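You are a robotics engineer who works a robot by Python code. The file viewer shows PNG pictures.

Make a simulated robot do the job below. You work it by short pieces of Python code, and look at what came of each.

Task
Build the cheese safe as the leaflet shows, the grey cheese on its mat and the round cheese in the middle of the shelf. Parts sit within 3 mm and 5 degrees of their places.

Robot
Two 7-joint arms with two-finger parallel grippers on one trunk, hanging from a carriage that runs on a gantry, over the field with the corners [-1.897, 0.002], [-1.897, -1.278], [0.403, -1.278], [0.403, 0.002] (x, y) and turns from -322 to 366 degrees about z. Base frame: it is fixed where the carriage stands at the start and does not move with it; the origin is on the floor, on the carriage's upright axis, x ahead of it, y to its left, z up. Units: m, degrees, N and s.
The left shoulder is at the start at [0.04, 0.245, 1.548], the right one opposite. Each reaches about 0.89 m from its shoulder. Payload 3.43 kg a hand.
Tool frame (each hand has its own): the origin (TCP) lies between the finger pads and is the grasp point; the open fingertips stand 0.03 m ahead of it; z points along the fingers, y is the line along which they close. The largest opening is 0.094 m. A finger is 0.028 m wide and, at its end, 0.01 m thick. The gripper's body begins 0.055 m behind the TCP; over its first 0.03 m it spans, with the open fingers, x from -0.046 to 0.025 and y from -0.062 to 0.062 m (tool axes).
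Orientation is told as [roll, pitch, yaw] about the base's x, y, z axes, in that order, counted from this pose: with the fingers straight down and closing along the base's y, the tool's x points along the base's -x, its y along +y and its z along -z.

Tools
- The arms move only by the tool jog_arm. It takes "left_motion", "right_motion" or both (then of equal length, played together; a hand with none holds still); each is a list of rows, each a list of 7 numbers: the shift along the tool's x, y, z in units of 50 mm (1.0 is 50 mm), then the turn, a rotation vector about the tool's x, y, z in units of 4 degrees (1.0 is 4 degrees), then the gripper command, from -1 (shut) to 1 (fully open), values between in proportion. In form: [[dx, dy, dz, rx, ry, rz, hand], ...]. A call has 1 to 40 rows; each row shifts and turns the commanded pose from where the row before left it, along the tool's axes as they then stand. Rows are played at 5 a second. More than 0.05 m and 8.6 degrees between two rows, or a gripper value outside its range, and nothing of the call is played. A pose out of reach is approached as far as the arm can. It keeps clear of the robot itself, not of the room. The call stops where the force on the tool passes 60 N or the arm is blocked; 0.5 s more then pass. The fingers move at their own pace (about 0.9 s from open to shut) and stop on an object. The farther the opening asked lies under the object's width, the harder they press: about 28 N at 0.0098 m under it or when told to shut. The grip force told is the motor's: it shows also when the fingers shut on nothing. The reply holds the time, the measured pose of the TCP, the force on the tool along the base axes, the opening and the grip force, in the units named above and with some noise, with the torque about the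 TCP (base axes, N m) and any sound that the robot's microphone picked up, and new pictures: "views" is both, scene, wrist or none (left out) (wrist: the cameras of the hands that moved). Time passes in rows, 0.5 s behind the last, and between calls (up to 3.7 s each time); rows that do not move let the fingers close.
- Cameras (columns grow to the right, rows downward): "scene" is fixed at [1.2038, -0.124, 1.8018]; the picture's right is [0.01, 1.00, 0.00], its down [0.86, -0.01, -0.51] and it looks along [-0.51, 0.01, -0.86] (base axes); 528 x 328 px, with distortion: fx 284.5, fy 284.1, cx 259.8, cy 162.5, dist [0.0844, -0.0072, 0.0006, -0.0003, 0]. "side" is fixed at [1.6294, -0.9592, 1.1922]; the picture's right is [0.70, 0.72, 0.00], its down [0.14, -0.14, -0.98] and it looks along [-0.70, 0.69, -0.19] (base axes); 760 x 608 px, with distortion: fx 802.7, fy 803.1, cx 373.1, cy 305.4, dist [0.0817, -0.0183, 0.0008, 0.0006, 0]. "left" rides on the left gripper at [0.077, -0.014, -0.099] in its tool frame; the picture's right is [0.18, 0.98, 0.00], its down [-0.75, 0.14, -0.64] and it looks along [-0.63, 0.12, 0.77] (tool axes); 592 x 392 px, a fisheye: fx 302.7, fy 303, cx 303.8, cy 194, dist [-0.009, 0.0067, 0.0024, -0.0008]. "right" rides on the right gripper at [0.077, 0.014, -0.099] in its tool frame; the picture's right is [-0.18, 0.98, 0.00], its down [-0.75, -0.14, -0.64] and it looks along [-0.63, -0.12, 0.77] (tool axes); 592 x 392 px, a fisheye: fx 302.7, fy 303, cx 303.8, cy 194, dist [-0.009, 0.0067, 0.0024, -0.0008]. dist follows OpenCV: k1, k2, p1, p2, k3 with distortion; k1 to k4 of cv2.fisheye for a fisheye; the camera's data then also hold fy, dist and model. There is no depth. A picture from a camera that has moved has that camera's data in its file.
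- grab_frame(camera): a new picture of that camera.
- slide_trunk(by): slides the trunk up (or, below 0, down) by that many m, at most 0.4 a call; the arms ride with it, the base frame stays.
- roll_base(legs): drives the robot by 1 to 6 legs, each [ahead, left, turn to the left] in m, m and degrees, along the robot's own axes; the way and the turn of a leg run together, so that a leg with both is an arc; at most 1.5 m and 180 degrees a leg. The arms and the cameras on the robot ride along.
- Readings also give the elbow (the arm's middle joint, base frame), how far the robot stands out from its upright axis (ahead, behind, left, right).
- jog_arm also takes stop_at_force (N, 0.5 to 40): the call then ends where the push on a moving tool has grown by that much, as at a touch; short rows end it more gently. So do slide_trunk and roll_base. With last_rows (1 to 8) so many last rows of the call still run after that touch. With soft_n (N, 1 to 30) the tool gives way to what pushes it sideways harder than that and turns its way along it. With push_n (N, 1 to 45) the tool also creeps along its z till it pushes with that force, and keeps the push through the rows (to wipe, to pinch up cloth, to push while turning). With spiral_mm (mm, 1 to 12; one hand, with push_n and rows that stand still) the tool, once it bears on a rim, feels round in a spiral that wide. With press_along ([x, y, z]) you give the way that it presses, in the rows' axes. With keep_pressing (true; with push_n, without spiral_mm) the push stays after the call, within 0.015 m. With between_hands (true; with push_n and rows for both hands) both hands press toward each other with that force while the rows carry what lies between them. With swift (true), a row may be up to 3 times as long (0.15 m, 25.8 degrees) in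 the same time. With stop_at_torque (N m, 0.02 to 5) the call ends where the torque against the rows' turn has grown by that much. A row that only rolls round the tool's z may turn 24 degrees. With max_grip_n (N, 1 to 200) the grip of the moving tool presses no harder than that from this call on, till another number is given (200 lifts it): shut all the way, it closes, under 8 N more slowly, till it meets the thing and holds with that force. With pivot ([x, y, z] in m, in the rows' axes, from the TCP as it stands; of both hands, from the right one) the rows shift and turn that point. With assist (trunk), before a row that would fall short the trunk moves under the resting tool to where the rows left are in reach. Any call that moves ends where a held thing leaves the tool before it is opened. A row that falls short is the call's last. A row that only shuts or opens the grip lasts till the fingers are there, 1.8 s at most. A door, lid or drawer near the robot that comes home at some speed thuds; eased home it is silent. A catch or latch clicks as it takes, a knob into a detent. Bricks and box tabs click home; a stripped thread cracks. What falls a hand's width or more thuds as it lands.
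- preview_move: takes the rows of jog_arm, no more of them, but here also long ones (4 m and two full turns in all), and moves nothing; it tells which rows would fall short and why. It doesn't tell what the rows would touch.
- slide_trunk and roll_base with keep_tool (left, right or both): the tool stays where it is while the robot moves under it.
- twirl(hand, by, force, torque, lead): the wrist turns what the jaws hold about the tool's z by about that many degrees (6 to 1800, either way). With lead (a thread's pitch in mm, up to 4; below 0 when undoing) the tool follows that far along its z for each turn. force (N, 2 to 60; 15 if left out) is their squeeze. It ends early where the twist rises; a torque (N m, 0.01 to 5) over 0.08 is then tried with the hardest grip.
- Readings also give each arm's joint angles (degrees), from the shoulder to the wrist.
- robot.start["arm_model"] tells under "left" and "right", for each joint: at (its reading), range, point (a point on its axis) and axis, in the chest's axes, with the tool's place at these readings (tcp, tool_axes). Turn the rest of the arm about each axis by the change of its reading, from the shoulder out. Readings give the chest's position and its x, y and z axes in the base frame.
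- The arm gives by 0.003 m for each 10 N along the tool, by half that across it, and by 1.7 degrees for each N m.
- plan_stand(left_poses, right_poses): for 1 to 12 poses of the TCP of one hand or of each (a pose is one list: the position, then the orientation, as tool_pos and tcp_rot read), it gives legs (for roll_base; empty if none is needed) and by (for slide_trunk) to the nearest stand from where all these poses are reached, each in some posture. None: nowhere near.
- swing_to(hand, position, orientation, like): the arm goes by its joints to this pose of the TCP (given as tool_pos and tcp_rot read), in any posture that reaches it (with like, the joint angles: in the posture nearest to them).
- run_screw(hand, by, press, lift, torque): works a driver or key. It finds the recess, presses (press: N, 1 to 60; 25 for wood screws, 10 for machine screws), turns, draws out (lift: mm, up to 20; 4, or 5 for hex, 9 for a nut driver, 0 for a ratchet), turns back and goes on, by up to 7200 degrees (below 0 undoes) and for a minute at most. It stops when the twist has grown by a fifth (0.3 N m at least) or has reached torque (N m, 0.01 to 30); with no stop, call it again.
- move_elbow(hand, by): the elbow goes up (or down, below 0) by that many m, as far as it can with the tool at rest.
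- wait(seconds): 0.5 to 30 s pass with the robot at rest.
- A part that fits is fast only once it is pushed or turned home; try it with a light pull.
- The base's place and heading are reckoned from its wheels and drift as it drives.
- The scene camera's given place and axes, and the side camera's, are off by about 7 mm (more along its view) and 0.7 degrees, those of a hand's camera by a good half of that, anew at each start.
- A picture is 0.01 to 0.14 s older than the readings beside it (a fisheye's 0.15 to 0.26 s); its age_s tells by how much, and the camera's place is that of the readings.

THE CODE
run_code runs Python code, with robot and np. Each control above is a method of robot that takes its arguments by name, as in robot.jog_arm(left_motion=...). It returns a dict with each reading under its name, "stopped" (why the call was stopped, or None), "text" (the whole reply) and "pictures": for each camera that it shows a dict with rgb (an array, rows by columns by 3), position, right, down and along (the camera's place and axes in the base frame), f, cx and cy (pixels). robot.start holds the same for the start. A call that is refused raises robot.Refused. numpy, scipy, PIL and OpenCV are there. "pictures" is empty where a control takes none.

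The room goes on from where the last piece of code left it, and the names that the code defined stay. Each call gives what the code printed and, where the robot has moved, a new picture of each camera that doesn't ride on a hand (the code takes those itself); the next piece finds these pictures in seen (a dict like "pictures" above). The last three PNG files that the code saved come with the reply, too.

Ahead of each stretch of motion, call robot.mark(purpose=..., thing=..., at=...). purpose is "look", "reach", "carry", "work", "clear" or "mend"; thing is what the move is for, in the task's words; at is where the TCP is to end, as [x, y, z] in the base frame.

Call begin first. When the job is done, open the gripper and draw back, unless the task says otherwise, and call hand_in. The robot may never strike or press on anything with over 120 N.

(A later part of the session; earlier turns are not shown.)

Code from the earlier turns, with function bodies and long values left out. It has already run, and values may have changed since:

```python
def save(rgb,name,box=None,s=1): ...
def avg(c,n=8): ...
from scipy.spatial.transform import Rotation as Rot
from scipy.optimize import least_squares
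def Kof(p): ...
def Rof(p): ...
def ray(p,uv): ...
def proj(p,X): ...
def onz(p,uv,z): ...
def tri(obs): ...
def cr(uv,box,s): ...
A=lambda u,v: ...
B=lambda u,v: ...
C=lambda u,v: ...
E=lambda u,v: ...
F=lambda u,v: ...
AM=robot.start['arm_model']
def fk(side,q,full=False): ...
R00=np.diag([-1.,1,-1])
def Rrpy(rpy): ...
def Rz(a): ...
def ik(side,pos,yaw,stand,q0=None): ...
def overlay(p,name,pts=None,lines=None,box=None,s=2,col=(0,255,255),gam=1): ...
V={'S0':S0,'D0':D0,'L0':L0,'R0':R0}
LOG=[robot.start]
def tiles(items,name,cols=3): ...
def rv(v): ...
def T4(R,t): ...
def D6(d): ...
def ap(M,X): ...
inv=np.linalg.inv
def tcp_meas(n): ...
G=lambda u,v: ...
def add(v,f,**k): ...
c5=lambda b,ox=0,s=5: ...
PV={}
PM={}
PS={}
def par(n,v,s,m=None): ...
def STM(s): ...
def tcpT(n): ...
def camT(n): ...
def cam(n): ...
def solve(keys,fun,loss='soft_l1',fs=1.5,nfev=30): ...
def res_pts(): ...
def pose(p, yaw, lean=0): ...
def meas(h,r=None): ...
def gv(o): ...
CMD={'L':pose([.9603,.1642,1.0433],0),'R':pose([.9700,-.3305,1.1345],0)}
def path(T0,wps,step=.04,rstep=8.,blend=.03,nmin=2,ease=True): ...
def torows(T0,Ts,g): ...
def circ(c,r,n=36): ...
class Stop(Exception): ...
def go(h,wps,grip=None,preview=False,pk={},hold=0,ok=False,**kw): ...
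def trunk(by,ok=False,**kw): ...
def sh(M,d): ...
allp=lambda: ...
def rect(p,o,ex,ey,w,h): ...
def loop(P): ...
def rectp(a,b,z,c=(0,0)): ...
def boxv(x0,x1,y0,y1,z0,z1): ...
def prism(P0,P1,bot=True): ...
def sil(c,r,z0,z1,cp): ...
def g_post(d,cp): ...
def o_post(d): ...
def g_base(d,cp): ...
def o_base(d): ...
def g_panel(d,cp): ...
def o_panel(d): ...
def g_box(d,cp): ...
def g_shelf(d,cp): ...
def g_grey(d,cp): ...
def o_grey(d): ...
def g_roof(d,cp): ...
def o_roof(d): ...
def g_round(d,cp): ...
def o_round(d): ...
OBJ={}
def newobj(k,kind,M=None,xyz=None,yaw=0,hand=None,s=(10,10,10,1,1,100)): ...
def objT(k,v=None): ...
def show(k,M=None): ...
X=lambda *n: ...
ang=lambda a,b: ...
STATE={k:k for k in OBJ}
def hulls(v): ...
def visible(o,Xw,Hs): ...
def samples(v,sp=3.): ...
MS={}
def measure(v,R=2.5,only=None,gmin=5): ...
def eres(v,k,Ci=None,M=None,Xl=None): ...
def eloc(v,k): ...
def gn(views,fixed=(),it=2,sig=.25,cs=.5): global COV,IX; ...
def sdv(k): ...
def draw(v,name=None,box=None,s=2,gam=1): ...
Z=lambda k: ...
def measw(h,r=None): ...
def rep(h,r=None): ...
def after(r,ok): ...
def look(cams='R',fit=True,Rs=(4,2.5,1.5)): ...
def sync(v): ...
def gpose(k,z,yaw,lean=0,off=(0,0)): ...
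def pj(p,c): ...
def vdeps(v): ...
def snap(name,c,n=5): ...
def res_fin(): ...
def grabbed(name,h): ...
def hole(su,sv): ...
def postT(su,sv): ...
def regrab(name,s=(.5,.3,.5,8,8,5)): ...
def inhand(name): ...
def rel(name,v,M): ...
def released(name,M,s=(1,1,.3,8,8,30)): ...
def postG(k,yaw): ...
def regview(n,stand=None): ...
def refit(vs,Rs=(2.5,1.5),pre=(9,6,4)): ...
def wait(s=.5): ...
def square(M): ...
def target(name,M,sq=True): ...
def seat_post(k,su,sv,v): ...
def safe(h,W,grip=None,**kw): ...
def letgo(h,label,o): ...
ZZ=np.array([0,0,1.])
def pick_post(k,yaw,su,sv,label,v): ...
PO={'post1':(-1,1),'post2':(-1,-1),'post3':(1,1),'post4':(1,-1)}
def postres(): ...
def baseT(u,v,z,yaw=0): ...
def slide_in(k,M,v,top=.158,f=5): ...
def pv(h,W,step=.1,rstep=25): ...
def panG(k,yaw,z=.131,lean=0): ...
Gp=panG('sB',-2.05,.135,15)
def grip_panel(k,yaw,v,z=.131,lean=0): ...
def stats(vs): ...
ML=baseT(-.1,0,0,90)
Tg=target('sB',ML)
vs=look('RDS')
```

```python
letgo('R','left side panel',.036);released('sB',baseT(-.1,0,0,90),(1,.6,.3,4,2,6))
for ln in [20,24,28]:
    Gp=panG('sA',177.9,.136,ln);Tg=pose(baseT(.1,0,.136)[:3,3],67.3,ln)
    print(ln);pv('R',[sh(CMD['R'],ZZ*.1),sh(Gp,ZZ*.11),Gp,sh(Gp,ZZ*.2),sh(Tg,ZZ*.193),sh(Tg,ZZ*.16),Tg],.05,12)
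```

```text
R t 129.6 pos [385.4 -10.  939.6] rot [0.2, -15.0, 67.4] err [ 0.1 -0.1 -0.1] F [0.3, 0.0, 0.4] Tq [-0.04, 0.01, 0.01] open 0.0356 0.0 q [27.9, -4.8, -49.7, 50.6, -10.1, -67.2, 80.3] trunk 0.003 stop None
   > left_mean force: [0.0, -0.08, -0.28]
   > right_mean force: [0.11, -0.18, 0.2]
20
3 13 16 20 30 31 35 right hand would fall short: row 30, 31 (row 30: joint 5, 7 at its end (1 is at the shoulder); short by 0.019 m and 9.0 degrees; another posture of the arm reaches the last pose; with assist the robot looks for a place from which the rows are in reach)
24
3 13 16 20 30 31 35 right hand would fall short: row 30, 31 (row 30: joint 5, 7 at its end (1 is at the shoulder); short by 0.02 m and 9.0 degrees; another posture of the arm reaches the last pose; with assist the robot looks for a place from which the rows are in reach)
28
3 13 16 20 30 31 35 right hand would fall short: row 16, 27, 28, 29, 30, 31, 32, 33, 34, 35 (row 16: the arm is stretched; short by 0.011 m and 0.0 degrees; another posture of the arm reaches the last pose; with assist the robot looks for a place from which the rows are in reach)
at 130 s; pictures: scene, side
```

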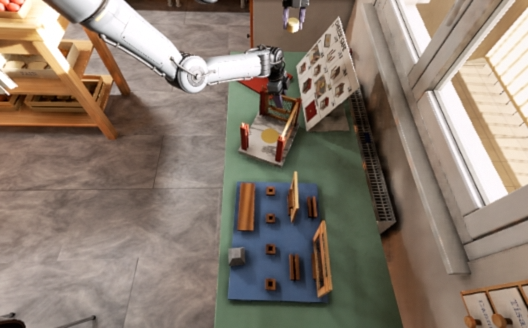

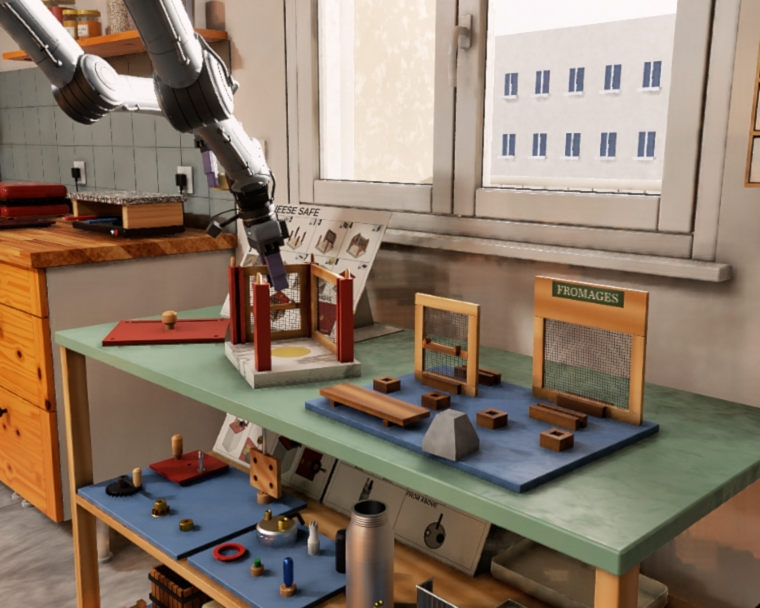

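```python
def ikall(side,M,stand=(.4,-.518,90,1.545),n=14,q5s=None):
    x,y,h,z=stand;Q=inv(T4(Rz(h),[x,y,z]))@M;rg=np.array(AM[side]['range']);mid=rg.mean(1);half=(rg[:,1]-rg[:,0])/2;out=[];rs=np.random.RandomState(0)
    def f(q):
        a,b=fk(side,q);return np.r_[(a-Q[:3,3])*100,Rot.from_matrix(b@Q[:3,:3].T).as_rotvec()*30,0.3*((q-mid)/half)**4]
    for i in range(n):
        s=least_squares(f,mid+half*rs.uniform(-.7,.7,7),bounds=(rg[:,0],rg[:,1]),max_nfev=80,x_scale=30)
        if np.linalg.norm(s.fun[:6])<.05 and not any(abs(s.x-o[1]).max()<15 for o in out): out.append(((half-abs(s.x-mid)).min().round(0),s.x.round(0)))
    return sorted(out,key=lambda o:-o[0])[:3]
for y1,ln in [(67.3,0),(67.3,22),(67.3,-20),(247.3,0),(247.3,-20)]: print(y1,ln,ikall('right',pose(baseT(.1,0,.32)[:3,3],y1,ln)))
for ln,hz in [(22,.185),(22,.165),(0,.185)]:
  Gp=panG('sA',177.9,.131,ln);Tg=pose(baseT(.1,0,.131)[:3,3],67.3,ln)
  for via in [[.15,.1,0],[.06,.12,0],[.15,0,0],[.25,-.05,0]]:
    print(ln,hz,via);pv('R',[sh(CMD['R'],ZZ*.1),sh(Gp,ZZ*.11),Gp,sh(Gp,ZZ*.1),sh(Tg,ZZ*hz+via),sh(Tg,ZZ*hz),sh(Tg,ZZ*.16),Tg],.06,13)
```

```text
67.3 0 [(np.float64(3.0), array([   5.,    4.,  -17.,  109.,   13., -112.,   28.])), (np.float64(0.0), array([  98.,   27., -131.,  106.,  -52.,   -2., -172.]))]
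67.3 22 [(np.float64(19.0), array([  3.,  21., -33., 117.,   6., -96.,  53.])), (np.float64(12.0), array([  93.,   24., -128.,  114.,  -63.,  -32., -160.]))]
67.3 -20 [(np.float64(3.0), array([  83.,   32., -109.,   89.,  -70.,   14.,  169.]))]
247.3 0 [(np.float64(20.0), array([  88.,   33., -116.,  104.,  -64.,   -8.,    2.])), (np.float64(3.0), array([   3.,   -3.,   -8.,  109.,   -7., -112., -142.]))]
247.3 -20 [(np.float64(18.0), array([  -1.,   12.,  -19.,  116.,  -23.,  -97., -114.])), (np.float64(17.0), array([  88.,   28., -120.,  113.,  -67.,  -32.,   16.]))]
22 0.185 [0.15, 0.1, 0]
2 11 13 15 24 28 29 32 every row is in reach
22 0.185 [0.06, 0.12, 0]
2 11 13 15 24 27 28 31 every row is in reach
22 0.185 [0.15, 0, 0]
2 11 13 15 24 27 28 31 every row is in reach
22 0.185 [0.25, -0.05, 0]
2 11 13 15 24 29 30 33 every row is in reach
22 0.165 [0.15, 0.1, 0]
2 11 13 15 24 28 29 32 every row is in reach
22 0.165 [0.06, 0.12, 0]
2 11 13 15 24 27 28 31 every row is in reach
22 0.165 [0.15, 0, 0]
2 11 13 15 24 27 28 31 every row is in reach
22 0.165 [0.25, -0.05, 0]
2 11 13 15 24 29 30 33 every row is in reach
0 0.185 [0.15, 0.1, 0]
2 11 13 15 24 28 29 32 right hand would fall short: row 28 (row 28: joint 5, 7 at its end (1 is at the shoulder); short by 0.01 m and 0.0 degrees; another posture of the arm reaches the last pose; with assist the robot looks for a place from which the rows are in reach)
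0 0.185 [0.06, 0.12, 0]
2 11 13 15 24 27 28 31 every row is in reach
0 0.185 [0.15, 0, 0]
2 11 13 15 24 27 28 31 right hand would fall short: row 27 (row 27: joint 5, 7 at its end (1 is at the shoulder); short by 0.013 m and 0.0 degrees; another posture of the arm reaches the last pose; with assist the robot looks for a place from which the rows are in reach)
0 0.185 [0.25, -0.05, 0]
2 11 13 15 24 29 30 33 right hand would fall short: row 29 (row 29: joint 5, 7 at its end (1 is at the shoulder); short by 0.018 m and 0.0 degrees; another posture of the arm reaches the last pose; with assist the robot looks for a place from which the rows are in reach)
at 130 s; pictures: scene, side
```

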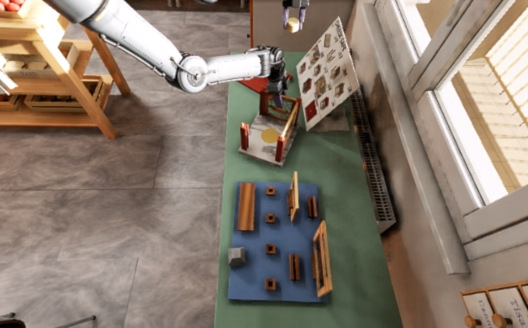

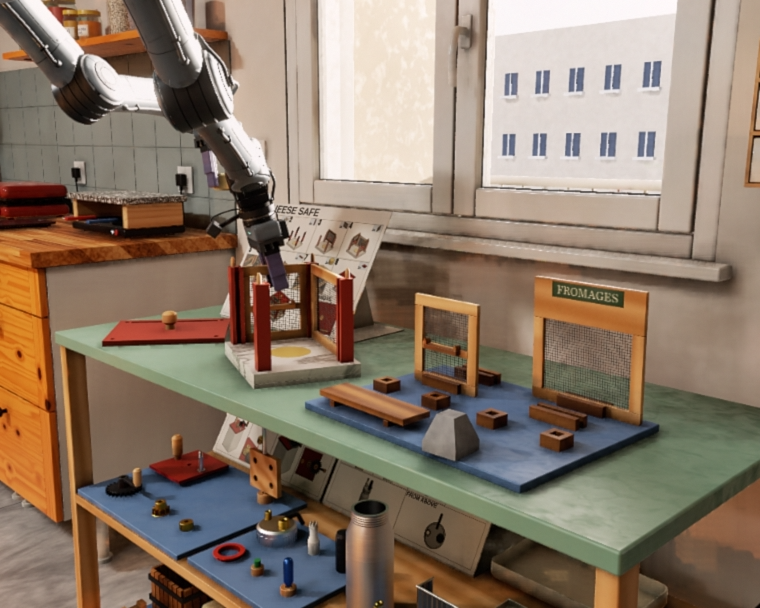

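```python
Gp=panG('sA',177.9,.134,22)
robot.mark(purpose='reach',thing='right side panel',at=list(Gp[:3,3]))
safe('R',[sh(CMD['R'],ZZ*.105),sh(Gp,ZZ*.11),sh(Gp,ZZ*.025)],pk=dict(step=.042,blend=.02));wait()
vs=look('RD');show('sA');print((panG('sA',177.9,.134,22)[:3,3]-tcpT(vs[0])[:3,3])*1000);rel('sB',vs[0],baseT(-.1,0,0,90))
draw(vs[0],'a.png');draw(vs[1],'b.png',(215,240,375,395),7)
```

```text
20 every row is in reach
R t 134.4 pos [796.3  21.8 951.3] rot [-0.1, -21.9, 178.1] err [-0.4 -0.6  1.2] F [0.2, -0.7, -0.2] Tq [0.0, 0.0, -0.03] open 0.0356 0.0 q [45.4, 21.8, 20.7, 6.0, -40.0, -59.6, -83.5] trunk 0.003 stop None
R27 tray:54/0.26 base:57/0.26 post1P:42/0.34 post4P:135/0.10 sA:259/0.30 shelf:94/0.16 backP:37/0.27 [ 0.5 -0.1  0.1 -2.2 -2.7  0.4]
D27 tray:141/0.30 base:101/0.17 post1P:63/0.42 post2P:138/0.18 post3P:163/0.31 post4P:109/0.13 sA:178/0.12 door:312/0.15 shelf:118/0.10 grey:85/0.15 roof:204/0.24 backP:57/0.32 sBP:108/0.41 
tcpR27 [796.28  22.08 950.82] yaw 177.91 tilt [21.46 -0.71]
sA [796.58  22.23 791.2 ] yaw -2.15 tilt [0.   0.16]
[  0.2966   0.3169 -25.6206]
rel sB [ 0.36  0.02 -0.13] yaw 0.12 tilt [ 0.02 -0.1 ]
at 135 s; pictures: scene, side, a.png, b.png
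```

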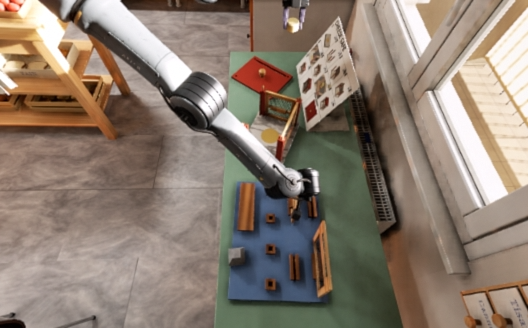

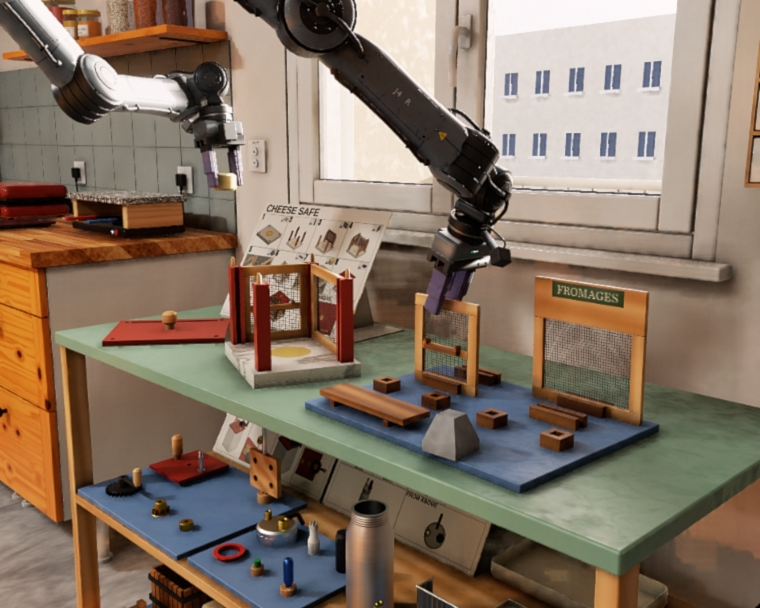

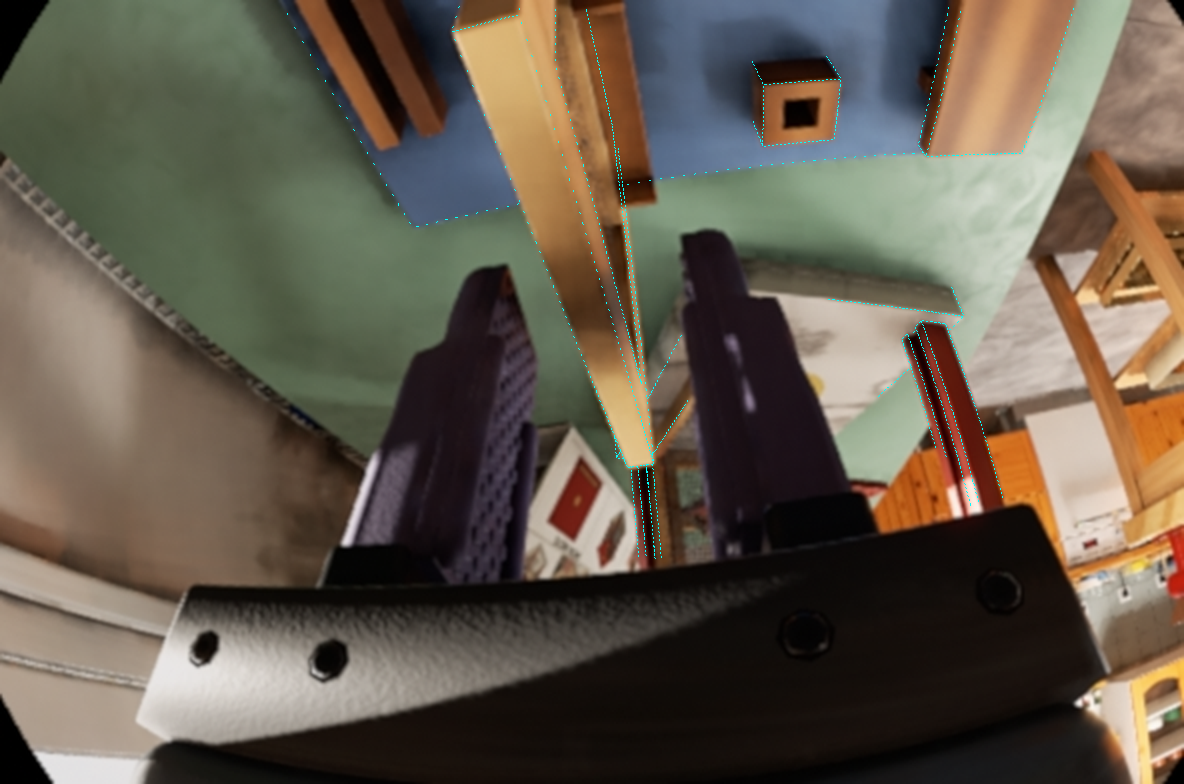

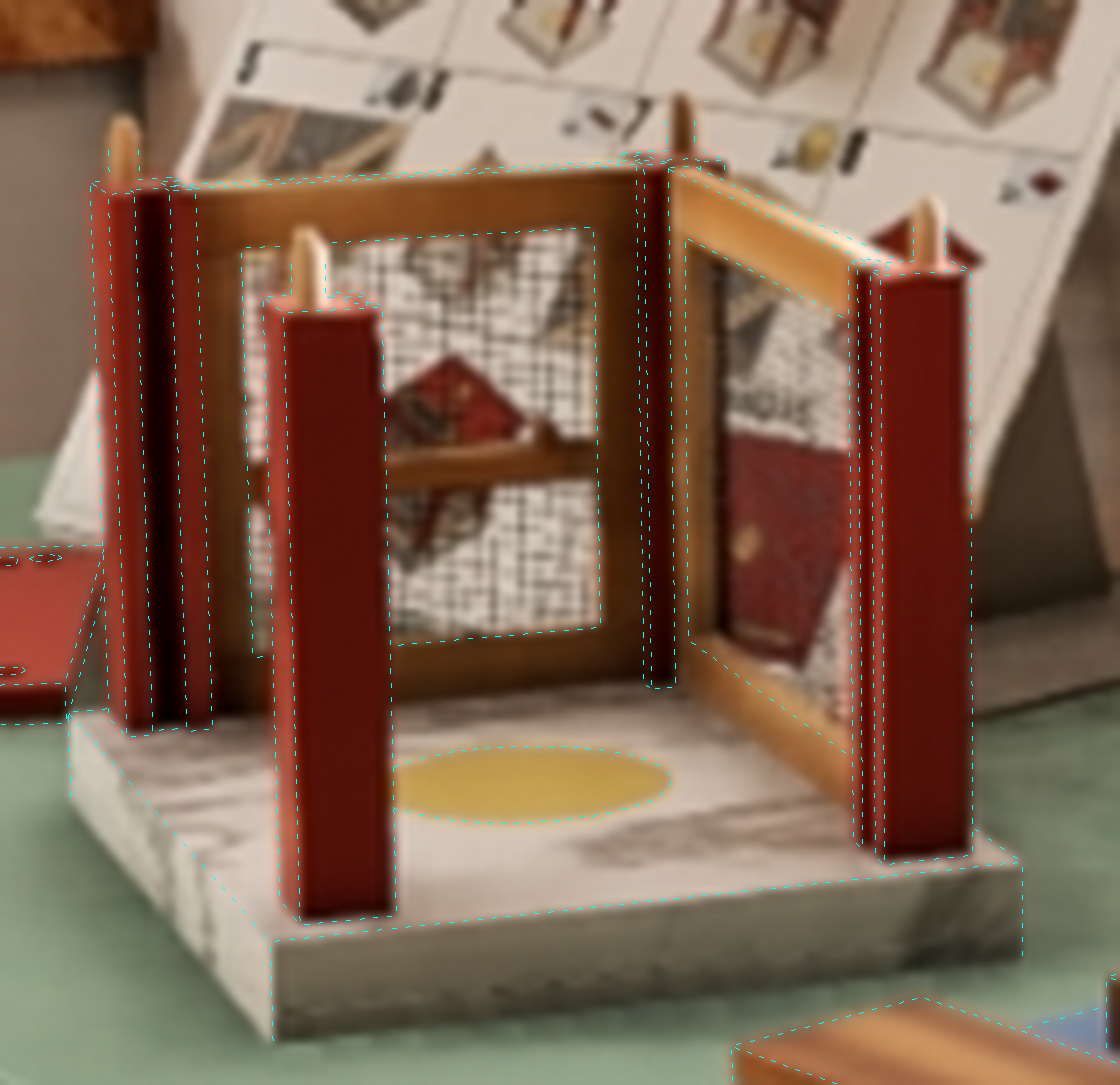

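```python
sync(vs[0]);trunk(-.025)
def close_panel(k):
    go('R',CMD['R'],-1,pk=dict(nmin=1))
    k0=STATE.pop(k);vs=look('RD');sync(vs[0]);STATE[k]=k0
    newobj(k+'h',OBJ[k][0],M=square(inv(CMD['R'])@objT(k)),hand='R',s=(.4,2,.4,15,2,3));STATE[k]=k+'h';inhand(k)
    for v in vs: V[v]['objs'].append(k+'h')
    refit(vs,(3,2,1.5),());inhand(k);print(sdv(k+'h'));sync(vs[0]);return vs
vs=close_panel('sA')
assert .009<LOG[-1]['right_opening']<.014
Tg=target('sA',baseT(.1,0,0,-90))
for dz in [0,-.025]:
    pv('R',[sh(CMD['R'],ZZ*.08),sh(Tg,ZZ*(.19+dz)+[.13,0.02,0]),sh(Tg,ZZ*(.19+dz)),sh(Tg,ZZ*(.165+dz)),sh(Tg,ZZ*dz)],.035,8)
```

```text
L t 135.9 pos [ 158.1   34.9 1100.7] rot [0.1, -10.0, -1.8] err [0.6 0.8 0.5] F [-0.8, 0.2, -0.7] Tq [0.01, 0.01, 0.01] open 0.049 13.9 q [32.1, -13.9, 35.8, 75.7, -60.7, -112.5, -57.5] trunk 0.028 stop None
R t 135.9 pos [796.8  21.4 925.6] rot [0.0, -21.8, 177.9] err [ 0.6 -0.7 -0.2] F [-0.3, 0.3, 0.7] Tq [-0.01, 0.0, -0.03] open 0.0356 0.1 q [45.4, 21.8, 20.5, 6.1, -40.2, -59.5, -83.2] trunk 0.028 stop None
R t 136.9 pos [796.7  21.1 925.4] rot [0.0, -21.8, 177.9] err [ 0.5 -1.  -0.4] F [-0.3, -0.5, -0.2] Tq [-0.03, -0.02, -0.02] open 0.0115 28.2 q [45.3, 21.8, 20.5, 6.1, -40.2, -59.5, -83.1] trunk 0.028 stop None
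   > left_mean force: [-0.04, -0.02, -0.45]
   > right_mean force: [-0.13, 0.24, 0.19]
R28 tray:58/0.22 base:83/0.20 post4P:135/0.07 shelf:109/0.14 roof:17/0.20 [ 0.5 -0.4 -0.1 -3.6 -2.1  0.3]
D28 tray:155/0.31 base:101/0.17 post1P:55/0.35 post2P:138/0.18 post3P:163/0.30 post4P:109/0.13 door:309/0.15 shelf:118/0.10 grey:85/0.15 roof:204/0.24 backP:55/0.31 sBP:105/0.36 
tcpR28 [796.24  22.06 925.75] yaw 177.91 tilt [21.44 -0.67]
sAh [ -50.71   -0.42 -124.6 ] yaw -179.99 tilt [21.46 -0.06]
R28 tray:54/0.22 base:83/0.21 post4P:135/0.07 shelf:109/0.16 roof:17/0.21 sAh:116/0.24 [ 0.4 -0.3 -0.2 -3.2 -2.   0.2]
D28 tray:141/0.31 base:101/0.17 post1P:57/0.35 post2P:138/0.18 post3P:163/0.30 post4P:109/0.13 door:309/0.15 shelf:118/0.10 grey:86/0.14 roof:204/0.24 backP:55/0.31 sBP:105/0.36 sAh:177/0.12 
tcpR28 [796.24  22.02 925.86] yaw 177.91 tilt [21.44 -0.7 ]
sAh [ -50.62   -0.84 -124.93] yaw 179.96 tilt [21.45  0.24]
[0.23 0.16 0.2  1.34 1.31 1.45]
3 17 21 22 27 every row is in reach
3 17 21 22 27 every row is in reach
at 137 s; pictures: scene, side
```

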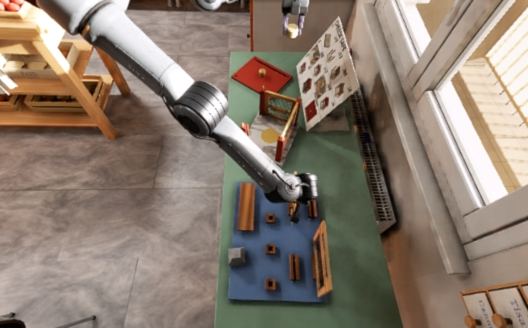

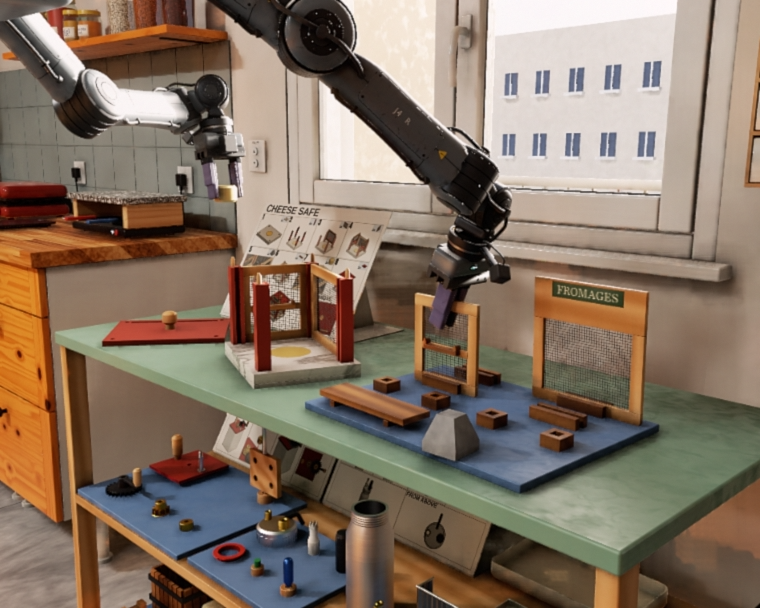

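```python
robot.mark(purpose='carry',thing='right side panel',at=list(Tg[:3,3]))
trunk(.025)
safe('R',[sh(CMD['R'],ZZ*.055),sh(Tg,ZZ*.19+[.13,0.02,0]),sh(Tg,ZZ*.19),sh(Tg,ZZ*.168)],pk=dict(step=.035,blend=.02));wait()
regrab('sA',(.2,.2,.3,4,8,2))
vs=look('RDS');inhand('sA');rel('sA',vs[0],baseT(.1,0,0,-90));print(sdv(STATE['sA']))
for k in PO: rel(k,vs[0],baseT(PO[k][0]*.1,PO[k][1]*.075,0))
draw(vs[0],'a.png');draw(vs[1],'b.png',(230,150,370,330),6)
```

```text
L t 137.9 pos [ 157.9   34.3 1124.2] rot [0.1, -10.0, -1.8] err [ 0.4  0.2 -1. ] F [-0.4, 1.0, -1.0] Tq [0.02, 0.0, 0.02] open 0.049 13.5 q [32.2, -13.9, 36.0, 75.6, -61.2, -112.5, -57.1] trunk 0.003 stop None
R t 137.9 pos [795.3  21.  950.2] rot [0.0, -21.8, 177.9] err [-0.9 -1.  -0.7] F [0.6, 1.1, -0.9] Tq [0.02, 0.02, 0.01] open 0.0115 27.9 q [45.2, 21.8, 20.4, 6.4, -40.5, -59.5, -82.8] trunk 0.003 stop None
22 every row is in reach
R t 142.9 pos [ 567.   -87.5 1109.1] rot [0.3, -22.1, 66.8] err [-1.1  0.4  0.4] F [1.1, 1.2, -1.4] Tq [-0.02, 0.02, -0.02] open 0.0115 28.3 q [0.1, 16.9, -24.0, 114.7, -22.5, -93.2, 72.4] trunk 0.003 stop None
R29 tray:95/0.11 post1P:97/0.25 post3P:18/0.50 door:179/0.22 shelf:104/0.12 grey:75/0.24 backP:204/0.14 sBP:62/0.10 sAhh:136/0.26 [ 1.2 -0.1 -0.3 -0.8 -0.9  0.8]
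D29 tray:155/0.27 base:102/0.17 post1P:58/0.37 post2P:137/0.16 post3P:163/0.31 post4P:108/0.13 door:312/0.15 shelf:119/0.08 grey:85/0.13 roof:204/0.24 backP:45/0.43 sBP:77/0.43 sAhh:191/0.34 
S29 tray:108/0.11 base:52/0.12 post1P:34/0.40 post3P:37/0.26 post4P:46/0.61 door:106/0.13 shelf:63/0.12 grey:41/0.27 roof:28/0.40 backP:56/0.36 sBP:30/0.38 sAhh:59/0.42 
tcpR29 [ 566.51  -88.76 1109.35] yaw 66.74 tilt [ -8.19 -19.98]
sAhh [ -50.74   -0.75 -125.12] yaw 179.92 tilt [21.52  0.18]
rel sA [  1.01  -1.6  168.43] yaw -0.49 tilt [0.06 0.1 ]
[0.17 0.14 0.17 1.21 1.33 1.24]
rel post1 [-0.49  0.04 -0.08] yaw 90.66 tilt [-0.01  0.05]
rel post2 [-0.42 -0.4  -0.07] yaw -179.84 tilt [ 0.01 -0.03]
rel post3 [-0.15  0.28  0.1 ] yaw 0.61 tilt [-0.   -0.05]
rel post4 [-0.07  0.21  0.22] yaw -91.46 tilt [-0.1   0.04]
at 143 s; pictures: scene, side, a.png, b.png
```

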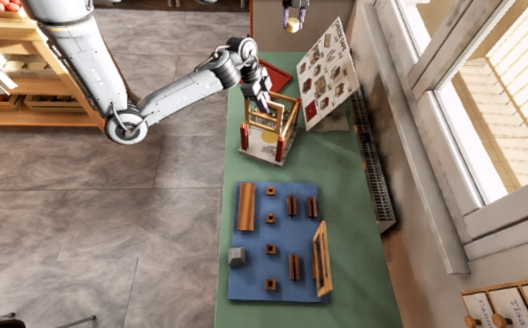

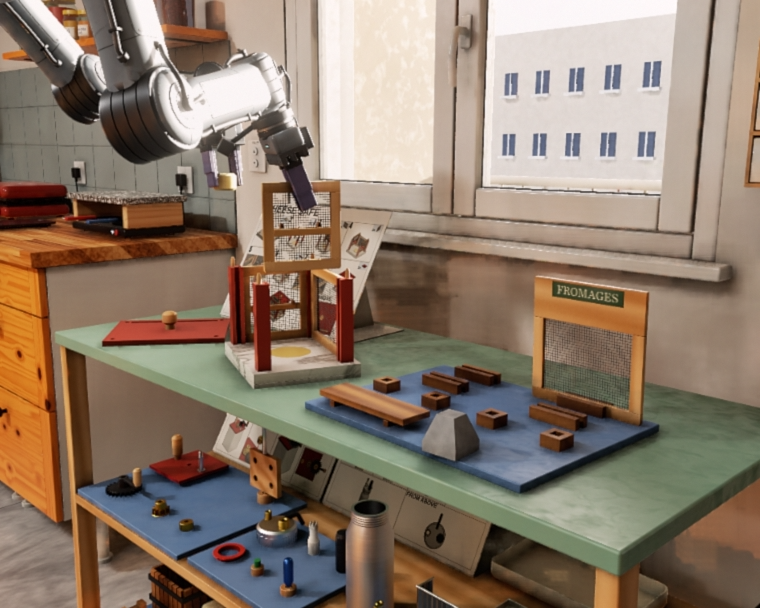

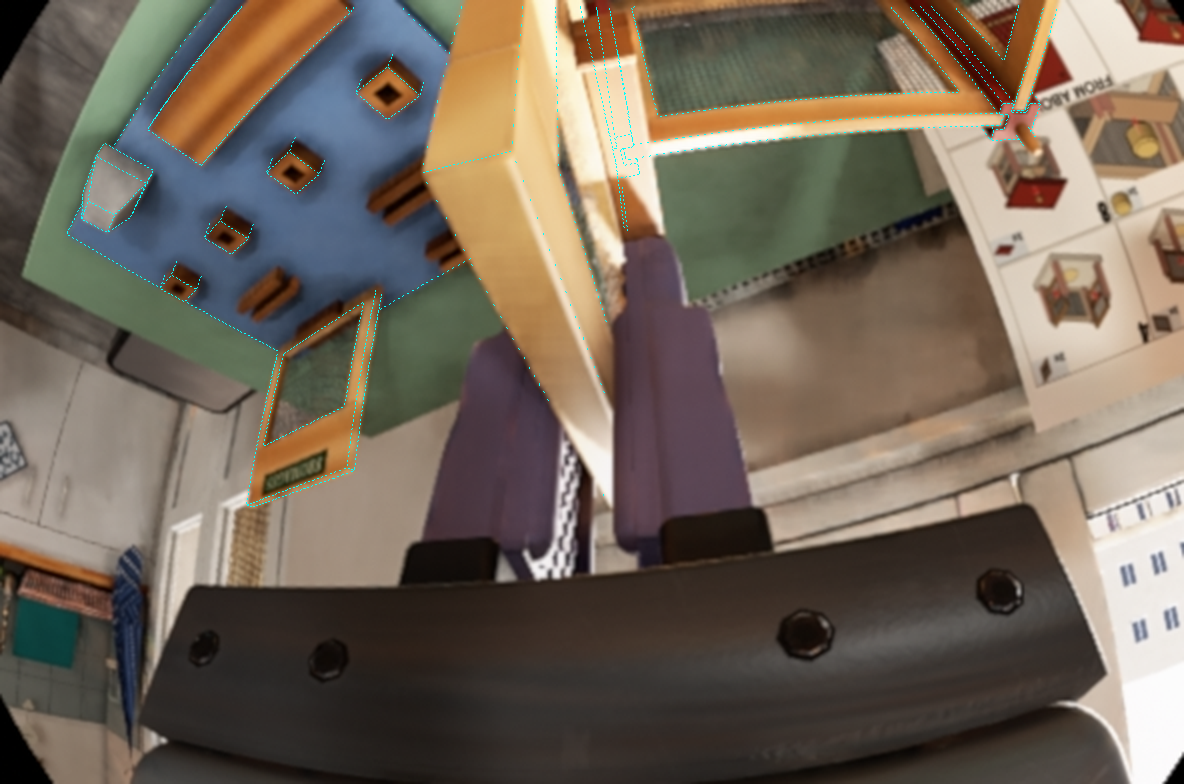

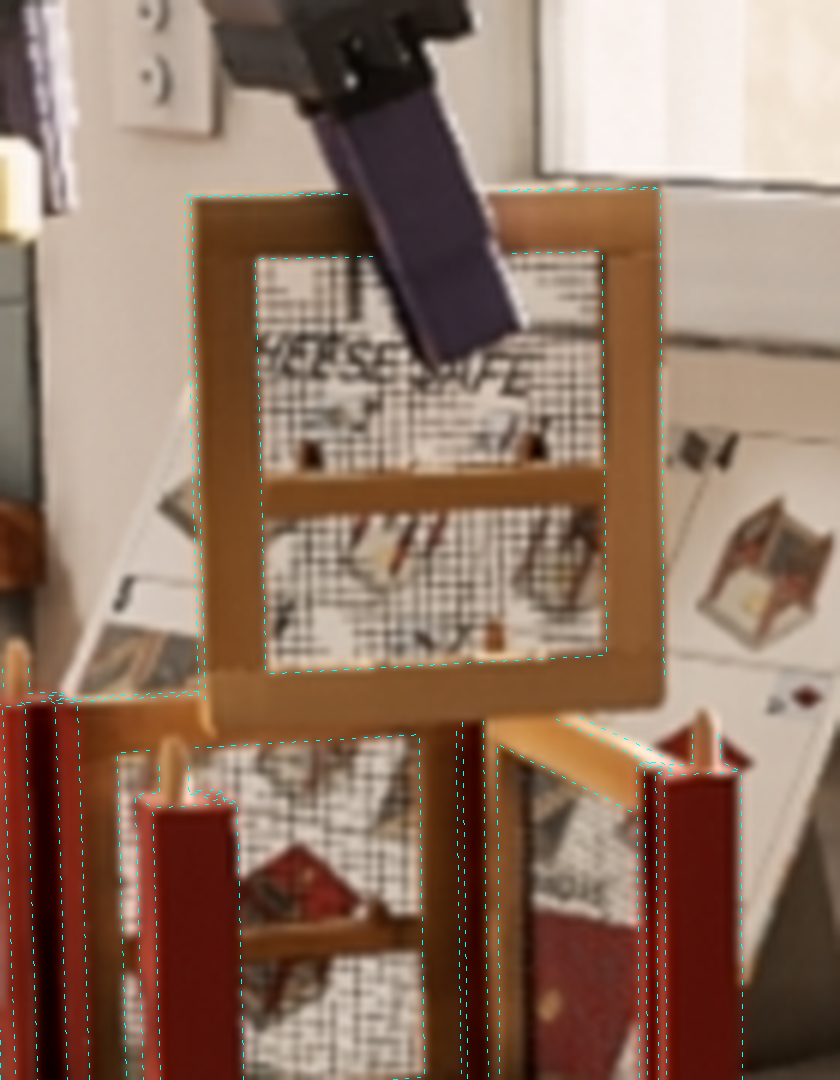

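```python
d=slide_in('sA',baseT(.0999,.0002,0,-90),vs[0],top=.160)
```

```text
28 every row is in reach
R t 151.1 pos [568.5 -85.  940.5] rot [0.2, -22.1, 67.3] err [0.4 2.9 2.6] F [0.4, -0.2, 0.1] Tq [-0.04, 0.03, -0.06] open 0.0115 28.2 q [10.7, 26.4, -50.0, 87.6, -9.9, -67.1, 83.9] trunk 0.003 stop stopped in row 28 (right hand): the force on the tool changed by as much as was asked; the commanded pose now lies on the row's line, as far along as the tool got
   > stopped in row 28 (right hand): the force on the tool changed by as much as was asked; the commanded pose now lies on the row's line, as far along as the tool got
to target [ 0.4227  2.8877 -0.423 ]
at 151 s; pictures: scene, side
```

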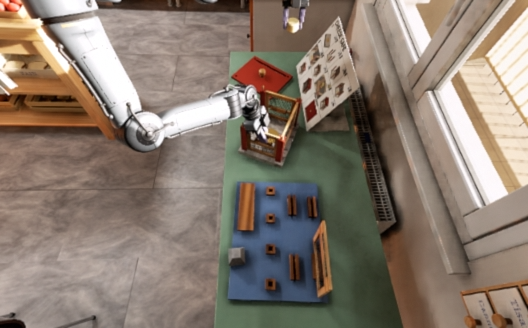

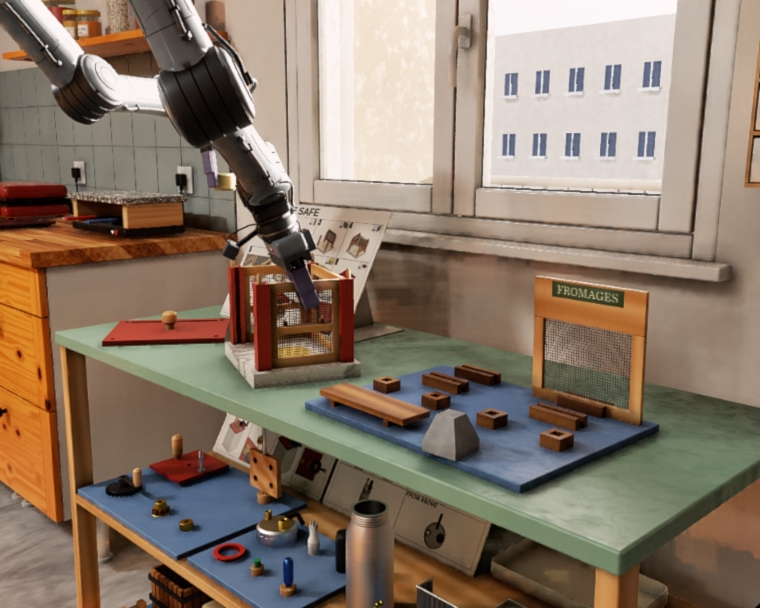

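```python
letgo('R','right side panel',.036);released('sA',baseT(.1,0,0,-90),(1,.6,.3,4,2,6))
show('grey');print(PV['dgrey']);show('tray')
Gp=gpose('grey',.0335,93.7)
robot.mark(purpose='reach',thing='grey cheese',at=list(Gp[:3,3]))
Ts=path(CMD['R'],[sh(CMD['R'],ZZ*.1),sh(CMD['R'],ZZ*.1+[.1,-.02,0]),sh(Gp,ZZ*.14),sh(Gp,ZZ*.08)],step=.042,blend=.03)
Tg=pose(baseT(0,0,.0335)[:3,3],67.3)
pv('R',[sh(CMD['R'],ZZ*.1),sh(Gp,ZZ*.14),sh(Gp,ZZ*.05),sh(Gp,ZZ*.25),sh(Tg,ZZ*.25),sh(Tg,ZZ*.05)],.06,12)
safe('R',[sh(CMD['R'],ZZ*.1),sh(CMD['R'],ZZ*.1+[.1,-.02,0]),sh(Gp,ZZ*.14),sh(Gp,ZZ*.08)],gv(.076),pk=dict(step=.042,blend=.03))
trunk(-.055);wait()
vs=look('RD');show('grey');print(PV['dgrey']);print((gpose('grey',.0335,93.7)[:3,3]-tcpT(vs[0])[:3,3])*1000);rel('sA',vs[0],baseT(.1,0,0,-90))
draw(vs[0],'a.png');draw(vs[1],'b.png',(215,240,375,395),7)
```

```text
R t 151.8 pos [568.4 -85.  940.5] rot [0.2, -22.1, 67.3] err [-0.1  0.   0. ] F [-0.1, -0.4, 0.3] Tq [0.01, 0.03, 0.02] open 0.0356 0.1 q [10.7, 26.4, -50.0, 87.6, -9.9, -67.1, 83.9] trunk 0.003 stop None
   > left_mean force: [0.26, -0.08, -1.16]
   > right_mean force: [0.15, -0.06, 0.27]
grey [ 980.51 -179.87  791.79] yaw 3.84 tilt [0.09 0.2 ]
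[26.6369 16.118  13.7062 50.0178]
tray [904.44 -36.89 790.93] yaw -2.15 tilt [-0.04 -0.03]
2 10 12 16 25 29 every row is in reach
16 every row is in reach
R t 155.5 pos [ 981.5 -178.6  906.7] rot [-0.2, -0.1, 93.9] err [0.9 1.1 1.4] F [0.0, -0.7, 0.2] Tq [0.02, 0.0, 0.0] open 0.0758 0.0 q [4.0, 35.7, 14.0, 49.2, -55.7, -48.4, 24.3] trunk 0.003 stop None
L t 156.7 pos [ 158.5   34.4 1072.3] rot [0.1, -10.0, -1.8] err [ 0.9 -0.1  1. ] F [-0.3, 0.0, -0.6] Tq [0.0, -0.03, 0.02] open 0.049 13.9 q [32.1, -14.0, 35.9, 75.7, -60.9, -112.5, -57.3] trunk 0.058 stop None
R t 156.7 pos [ 981.4 -178.7  851.1] rot [-0.3, -0.2, 93.8] err [0.8 1.  0.8] F [-1.2, 0.3, 1.0] Tq [-0.02, 0.02, 0.02] open 0.0758 0.1 q [3.7, 35.5, 14.5, 49.7, -55.6, -48.9, 24.1] trunk 0.058 stop None
R30 tray:56/0.13 shelf:99/0.13 grey:252/0.30 [-0.3 -0.6  0.2 -1.9  1.   1.1]
D30 tray:138/0.27 base:68/0.46 post1P:31/0.41 post2P:138/0.17 post3P:104/0.27 post4P:109/0.21 door:311/0.12 shelf:98/0.07 grey:73/0.15 roof:204/0.23 backP:27/0.18 sBP:79/0.34 sAP:128/0.53 
tcpR30 [ 981.45 -179.47  851.51] yaw 93.75 tilt [-0.06 -0.12]
grey [ 980.6  -180.04  791.74] yaw 3.84 tilt [0.07 0.23]
[26.6572 15.9339 13.7279 50.0127]
[ -0.8057  -0.4412 -26.2627]
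rel sA [-0.34 -0.29  0.06] yaw 0.13 tilt [0.01 0.02]
at 157 s; pictures: scene, side, a.png, b.png
```

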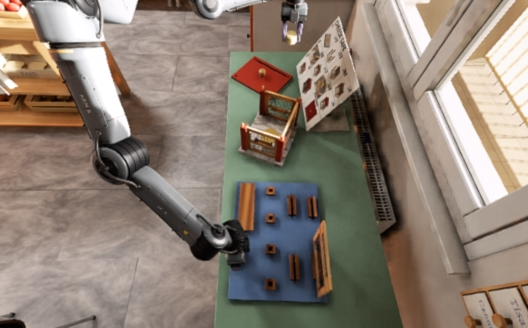

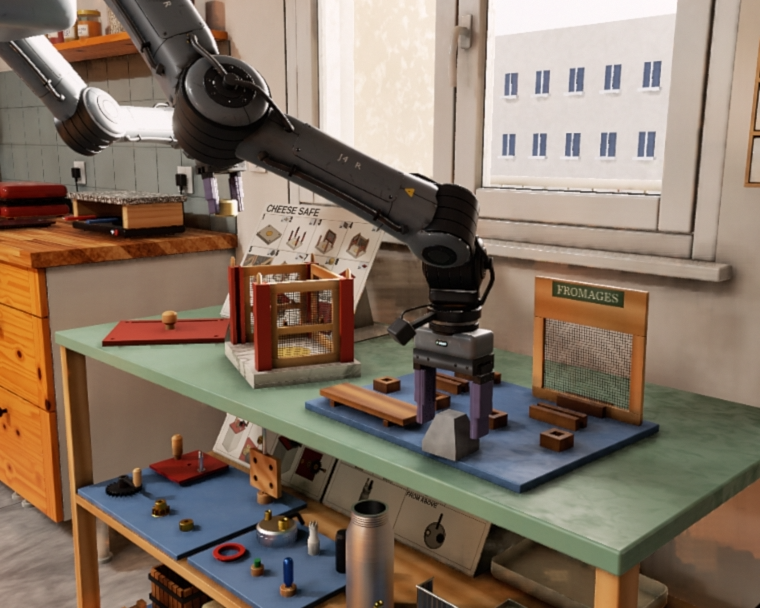

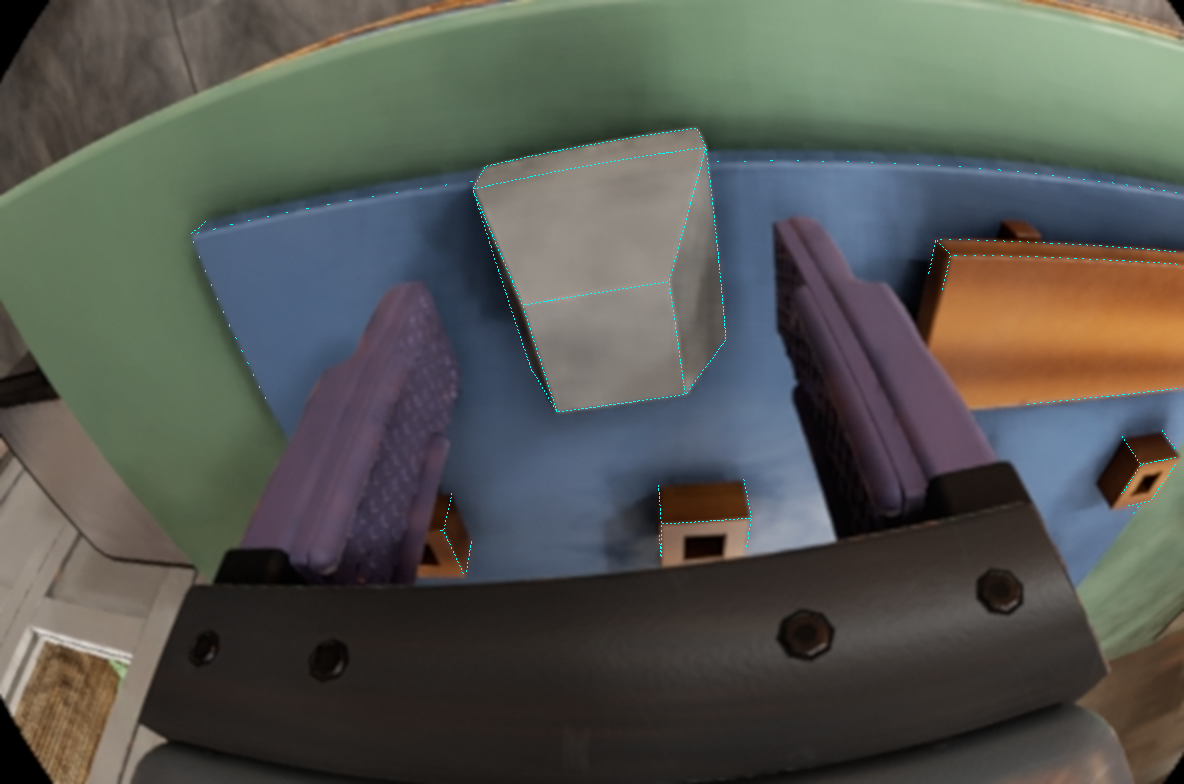

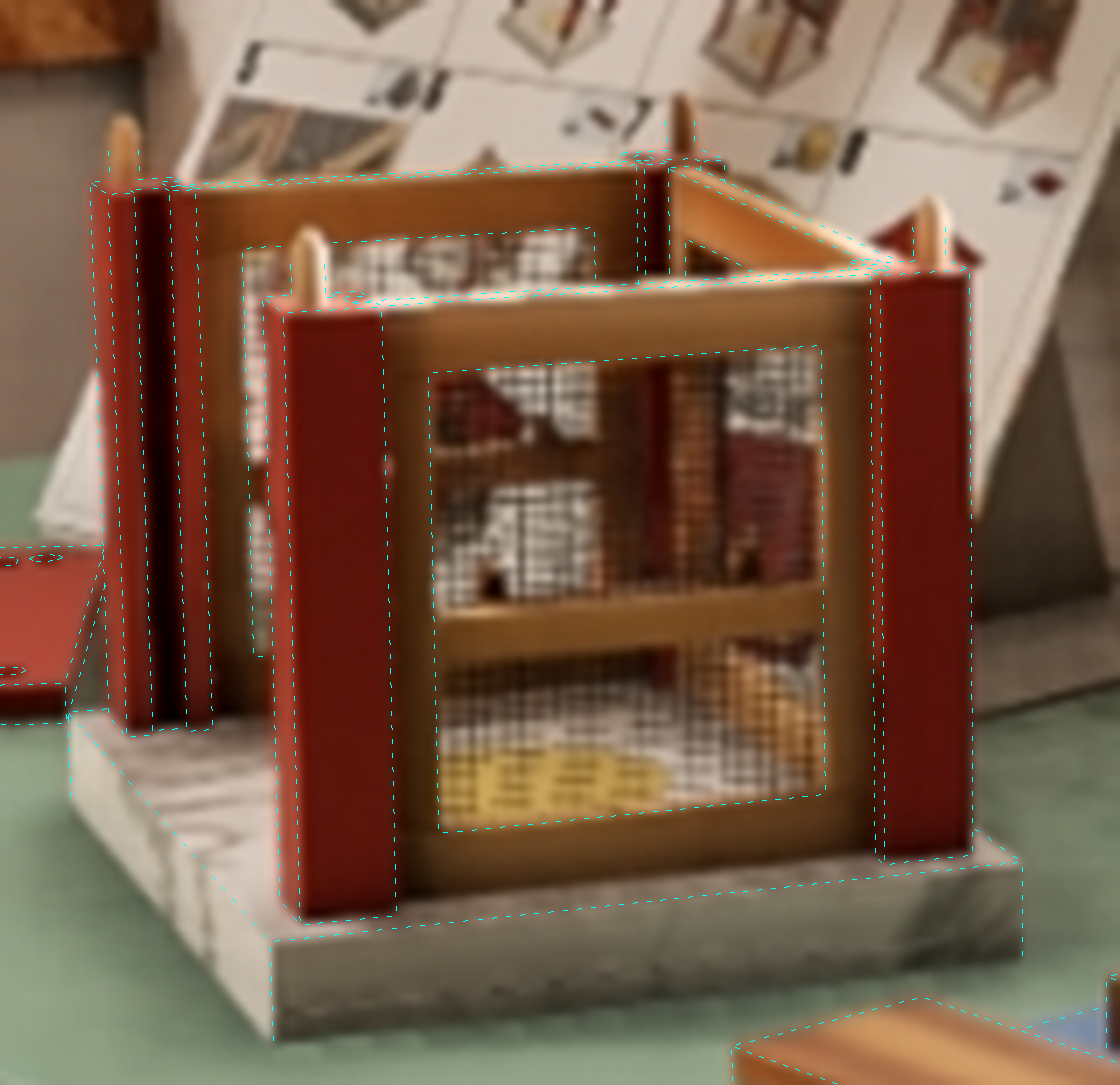

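```python
sync(vs[0]);Gp=sh(gpose('grey',.033,93.8),[-.0003,0,0])
safe('R',Gp,pk=dict(step=.012))
assert np.linalg.norm(LOG[-1]['right_ft_force'])<4
go('R',CMD['R'],-1,pk=dict(nmin=1),max_grip_n=18)
grabbed('grey','R');PS['greyh'][:]=[1.5,1.5,1.5,6,6,6]
vs=look('RD');inhand('grey');sync(vs[0])
Tg=target('grey',baseT(0,0,0));show('tg',Tg@T4(R00,[0,0,0]))
pv('R',[sh(CMD['R'],ZZ*.07),sh(Tg,ZZ*.2+[.17,-.04,0]),sh(Tg,ZZ*.2),sh(Tg,ZZ*.1),sh(Tg,ZZ*.03),Tg],.035,8)
draw(vs[0],'a.png')
```

```text
4 every row is in reach
R t 158.4 pos [ 980.6 -179.2  823.1] rot [-0.2, -0.1, 93.8] err [ 0.2  0.7 -1.6] F [-0.2, 0.5, -0.5] Tq [0.0, 0.0, -0.01] open 0.0758 0.1 q [6.8, 34.7, 10.9, 42.2, -49.3, -45.4, 18.4] trunk 0.058 stop None
R t 159.7 pos [ 980.7 -178.8  823.1] rot [-0.1, 0.2, 93.8] err [ 0.3  1.1 -1.6] F [0.6, 0.1, -0.6] Tq [0.0, 0.01, 0.01] open 0.0536 15.9 q [7.3, 34.7, 10.7, 41.6, -49.3, -45.8, 18.3] trunk 0.058 stop None
   > left_mean force: [0.07, 0.1, -0.64]
   > right_mean force: [0.25, -0.1, 0.18]
R31 tray:55/0.13 shelf:92/0.15 greyh:260/0.28 [ 0.2 -0.1  0.1 -2.   3.   1.4]
D31 tray:128/0.29 base:69/0.49 post1P:31/0.42 post2P:138/0.16 post3P:104/0.28 post4P:108/0.22 door:311/0.12 shelf:100/0.08 greyh:66/0.08 roof:204/0.23 backP:27/0.17 sBP:79/0.32 sAP:127/0.52 
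tcpR31 [ 980.6  -179.63  824.22] yaw 93.71 tilt [-0.01  0.48]
greyh [ -0.38  -0.22 -32.5 ] yaw -90.01 tilt [-0.2   0.04]
tg [476.22 -49.22 838.5 ] yaw 67.28 tilt [0.17 0.12]
2 13 18 21 23 24 every row is in reach
at 160 s; pictures: scene, side, a.png
```

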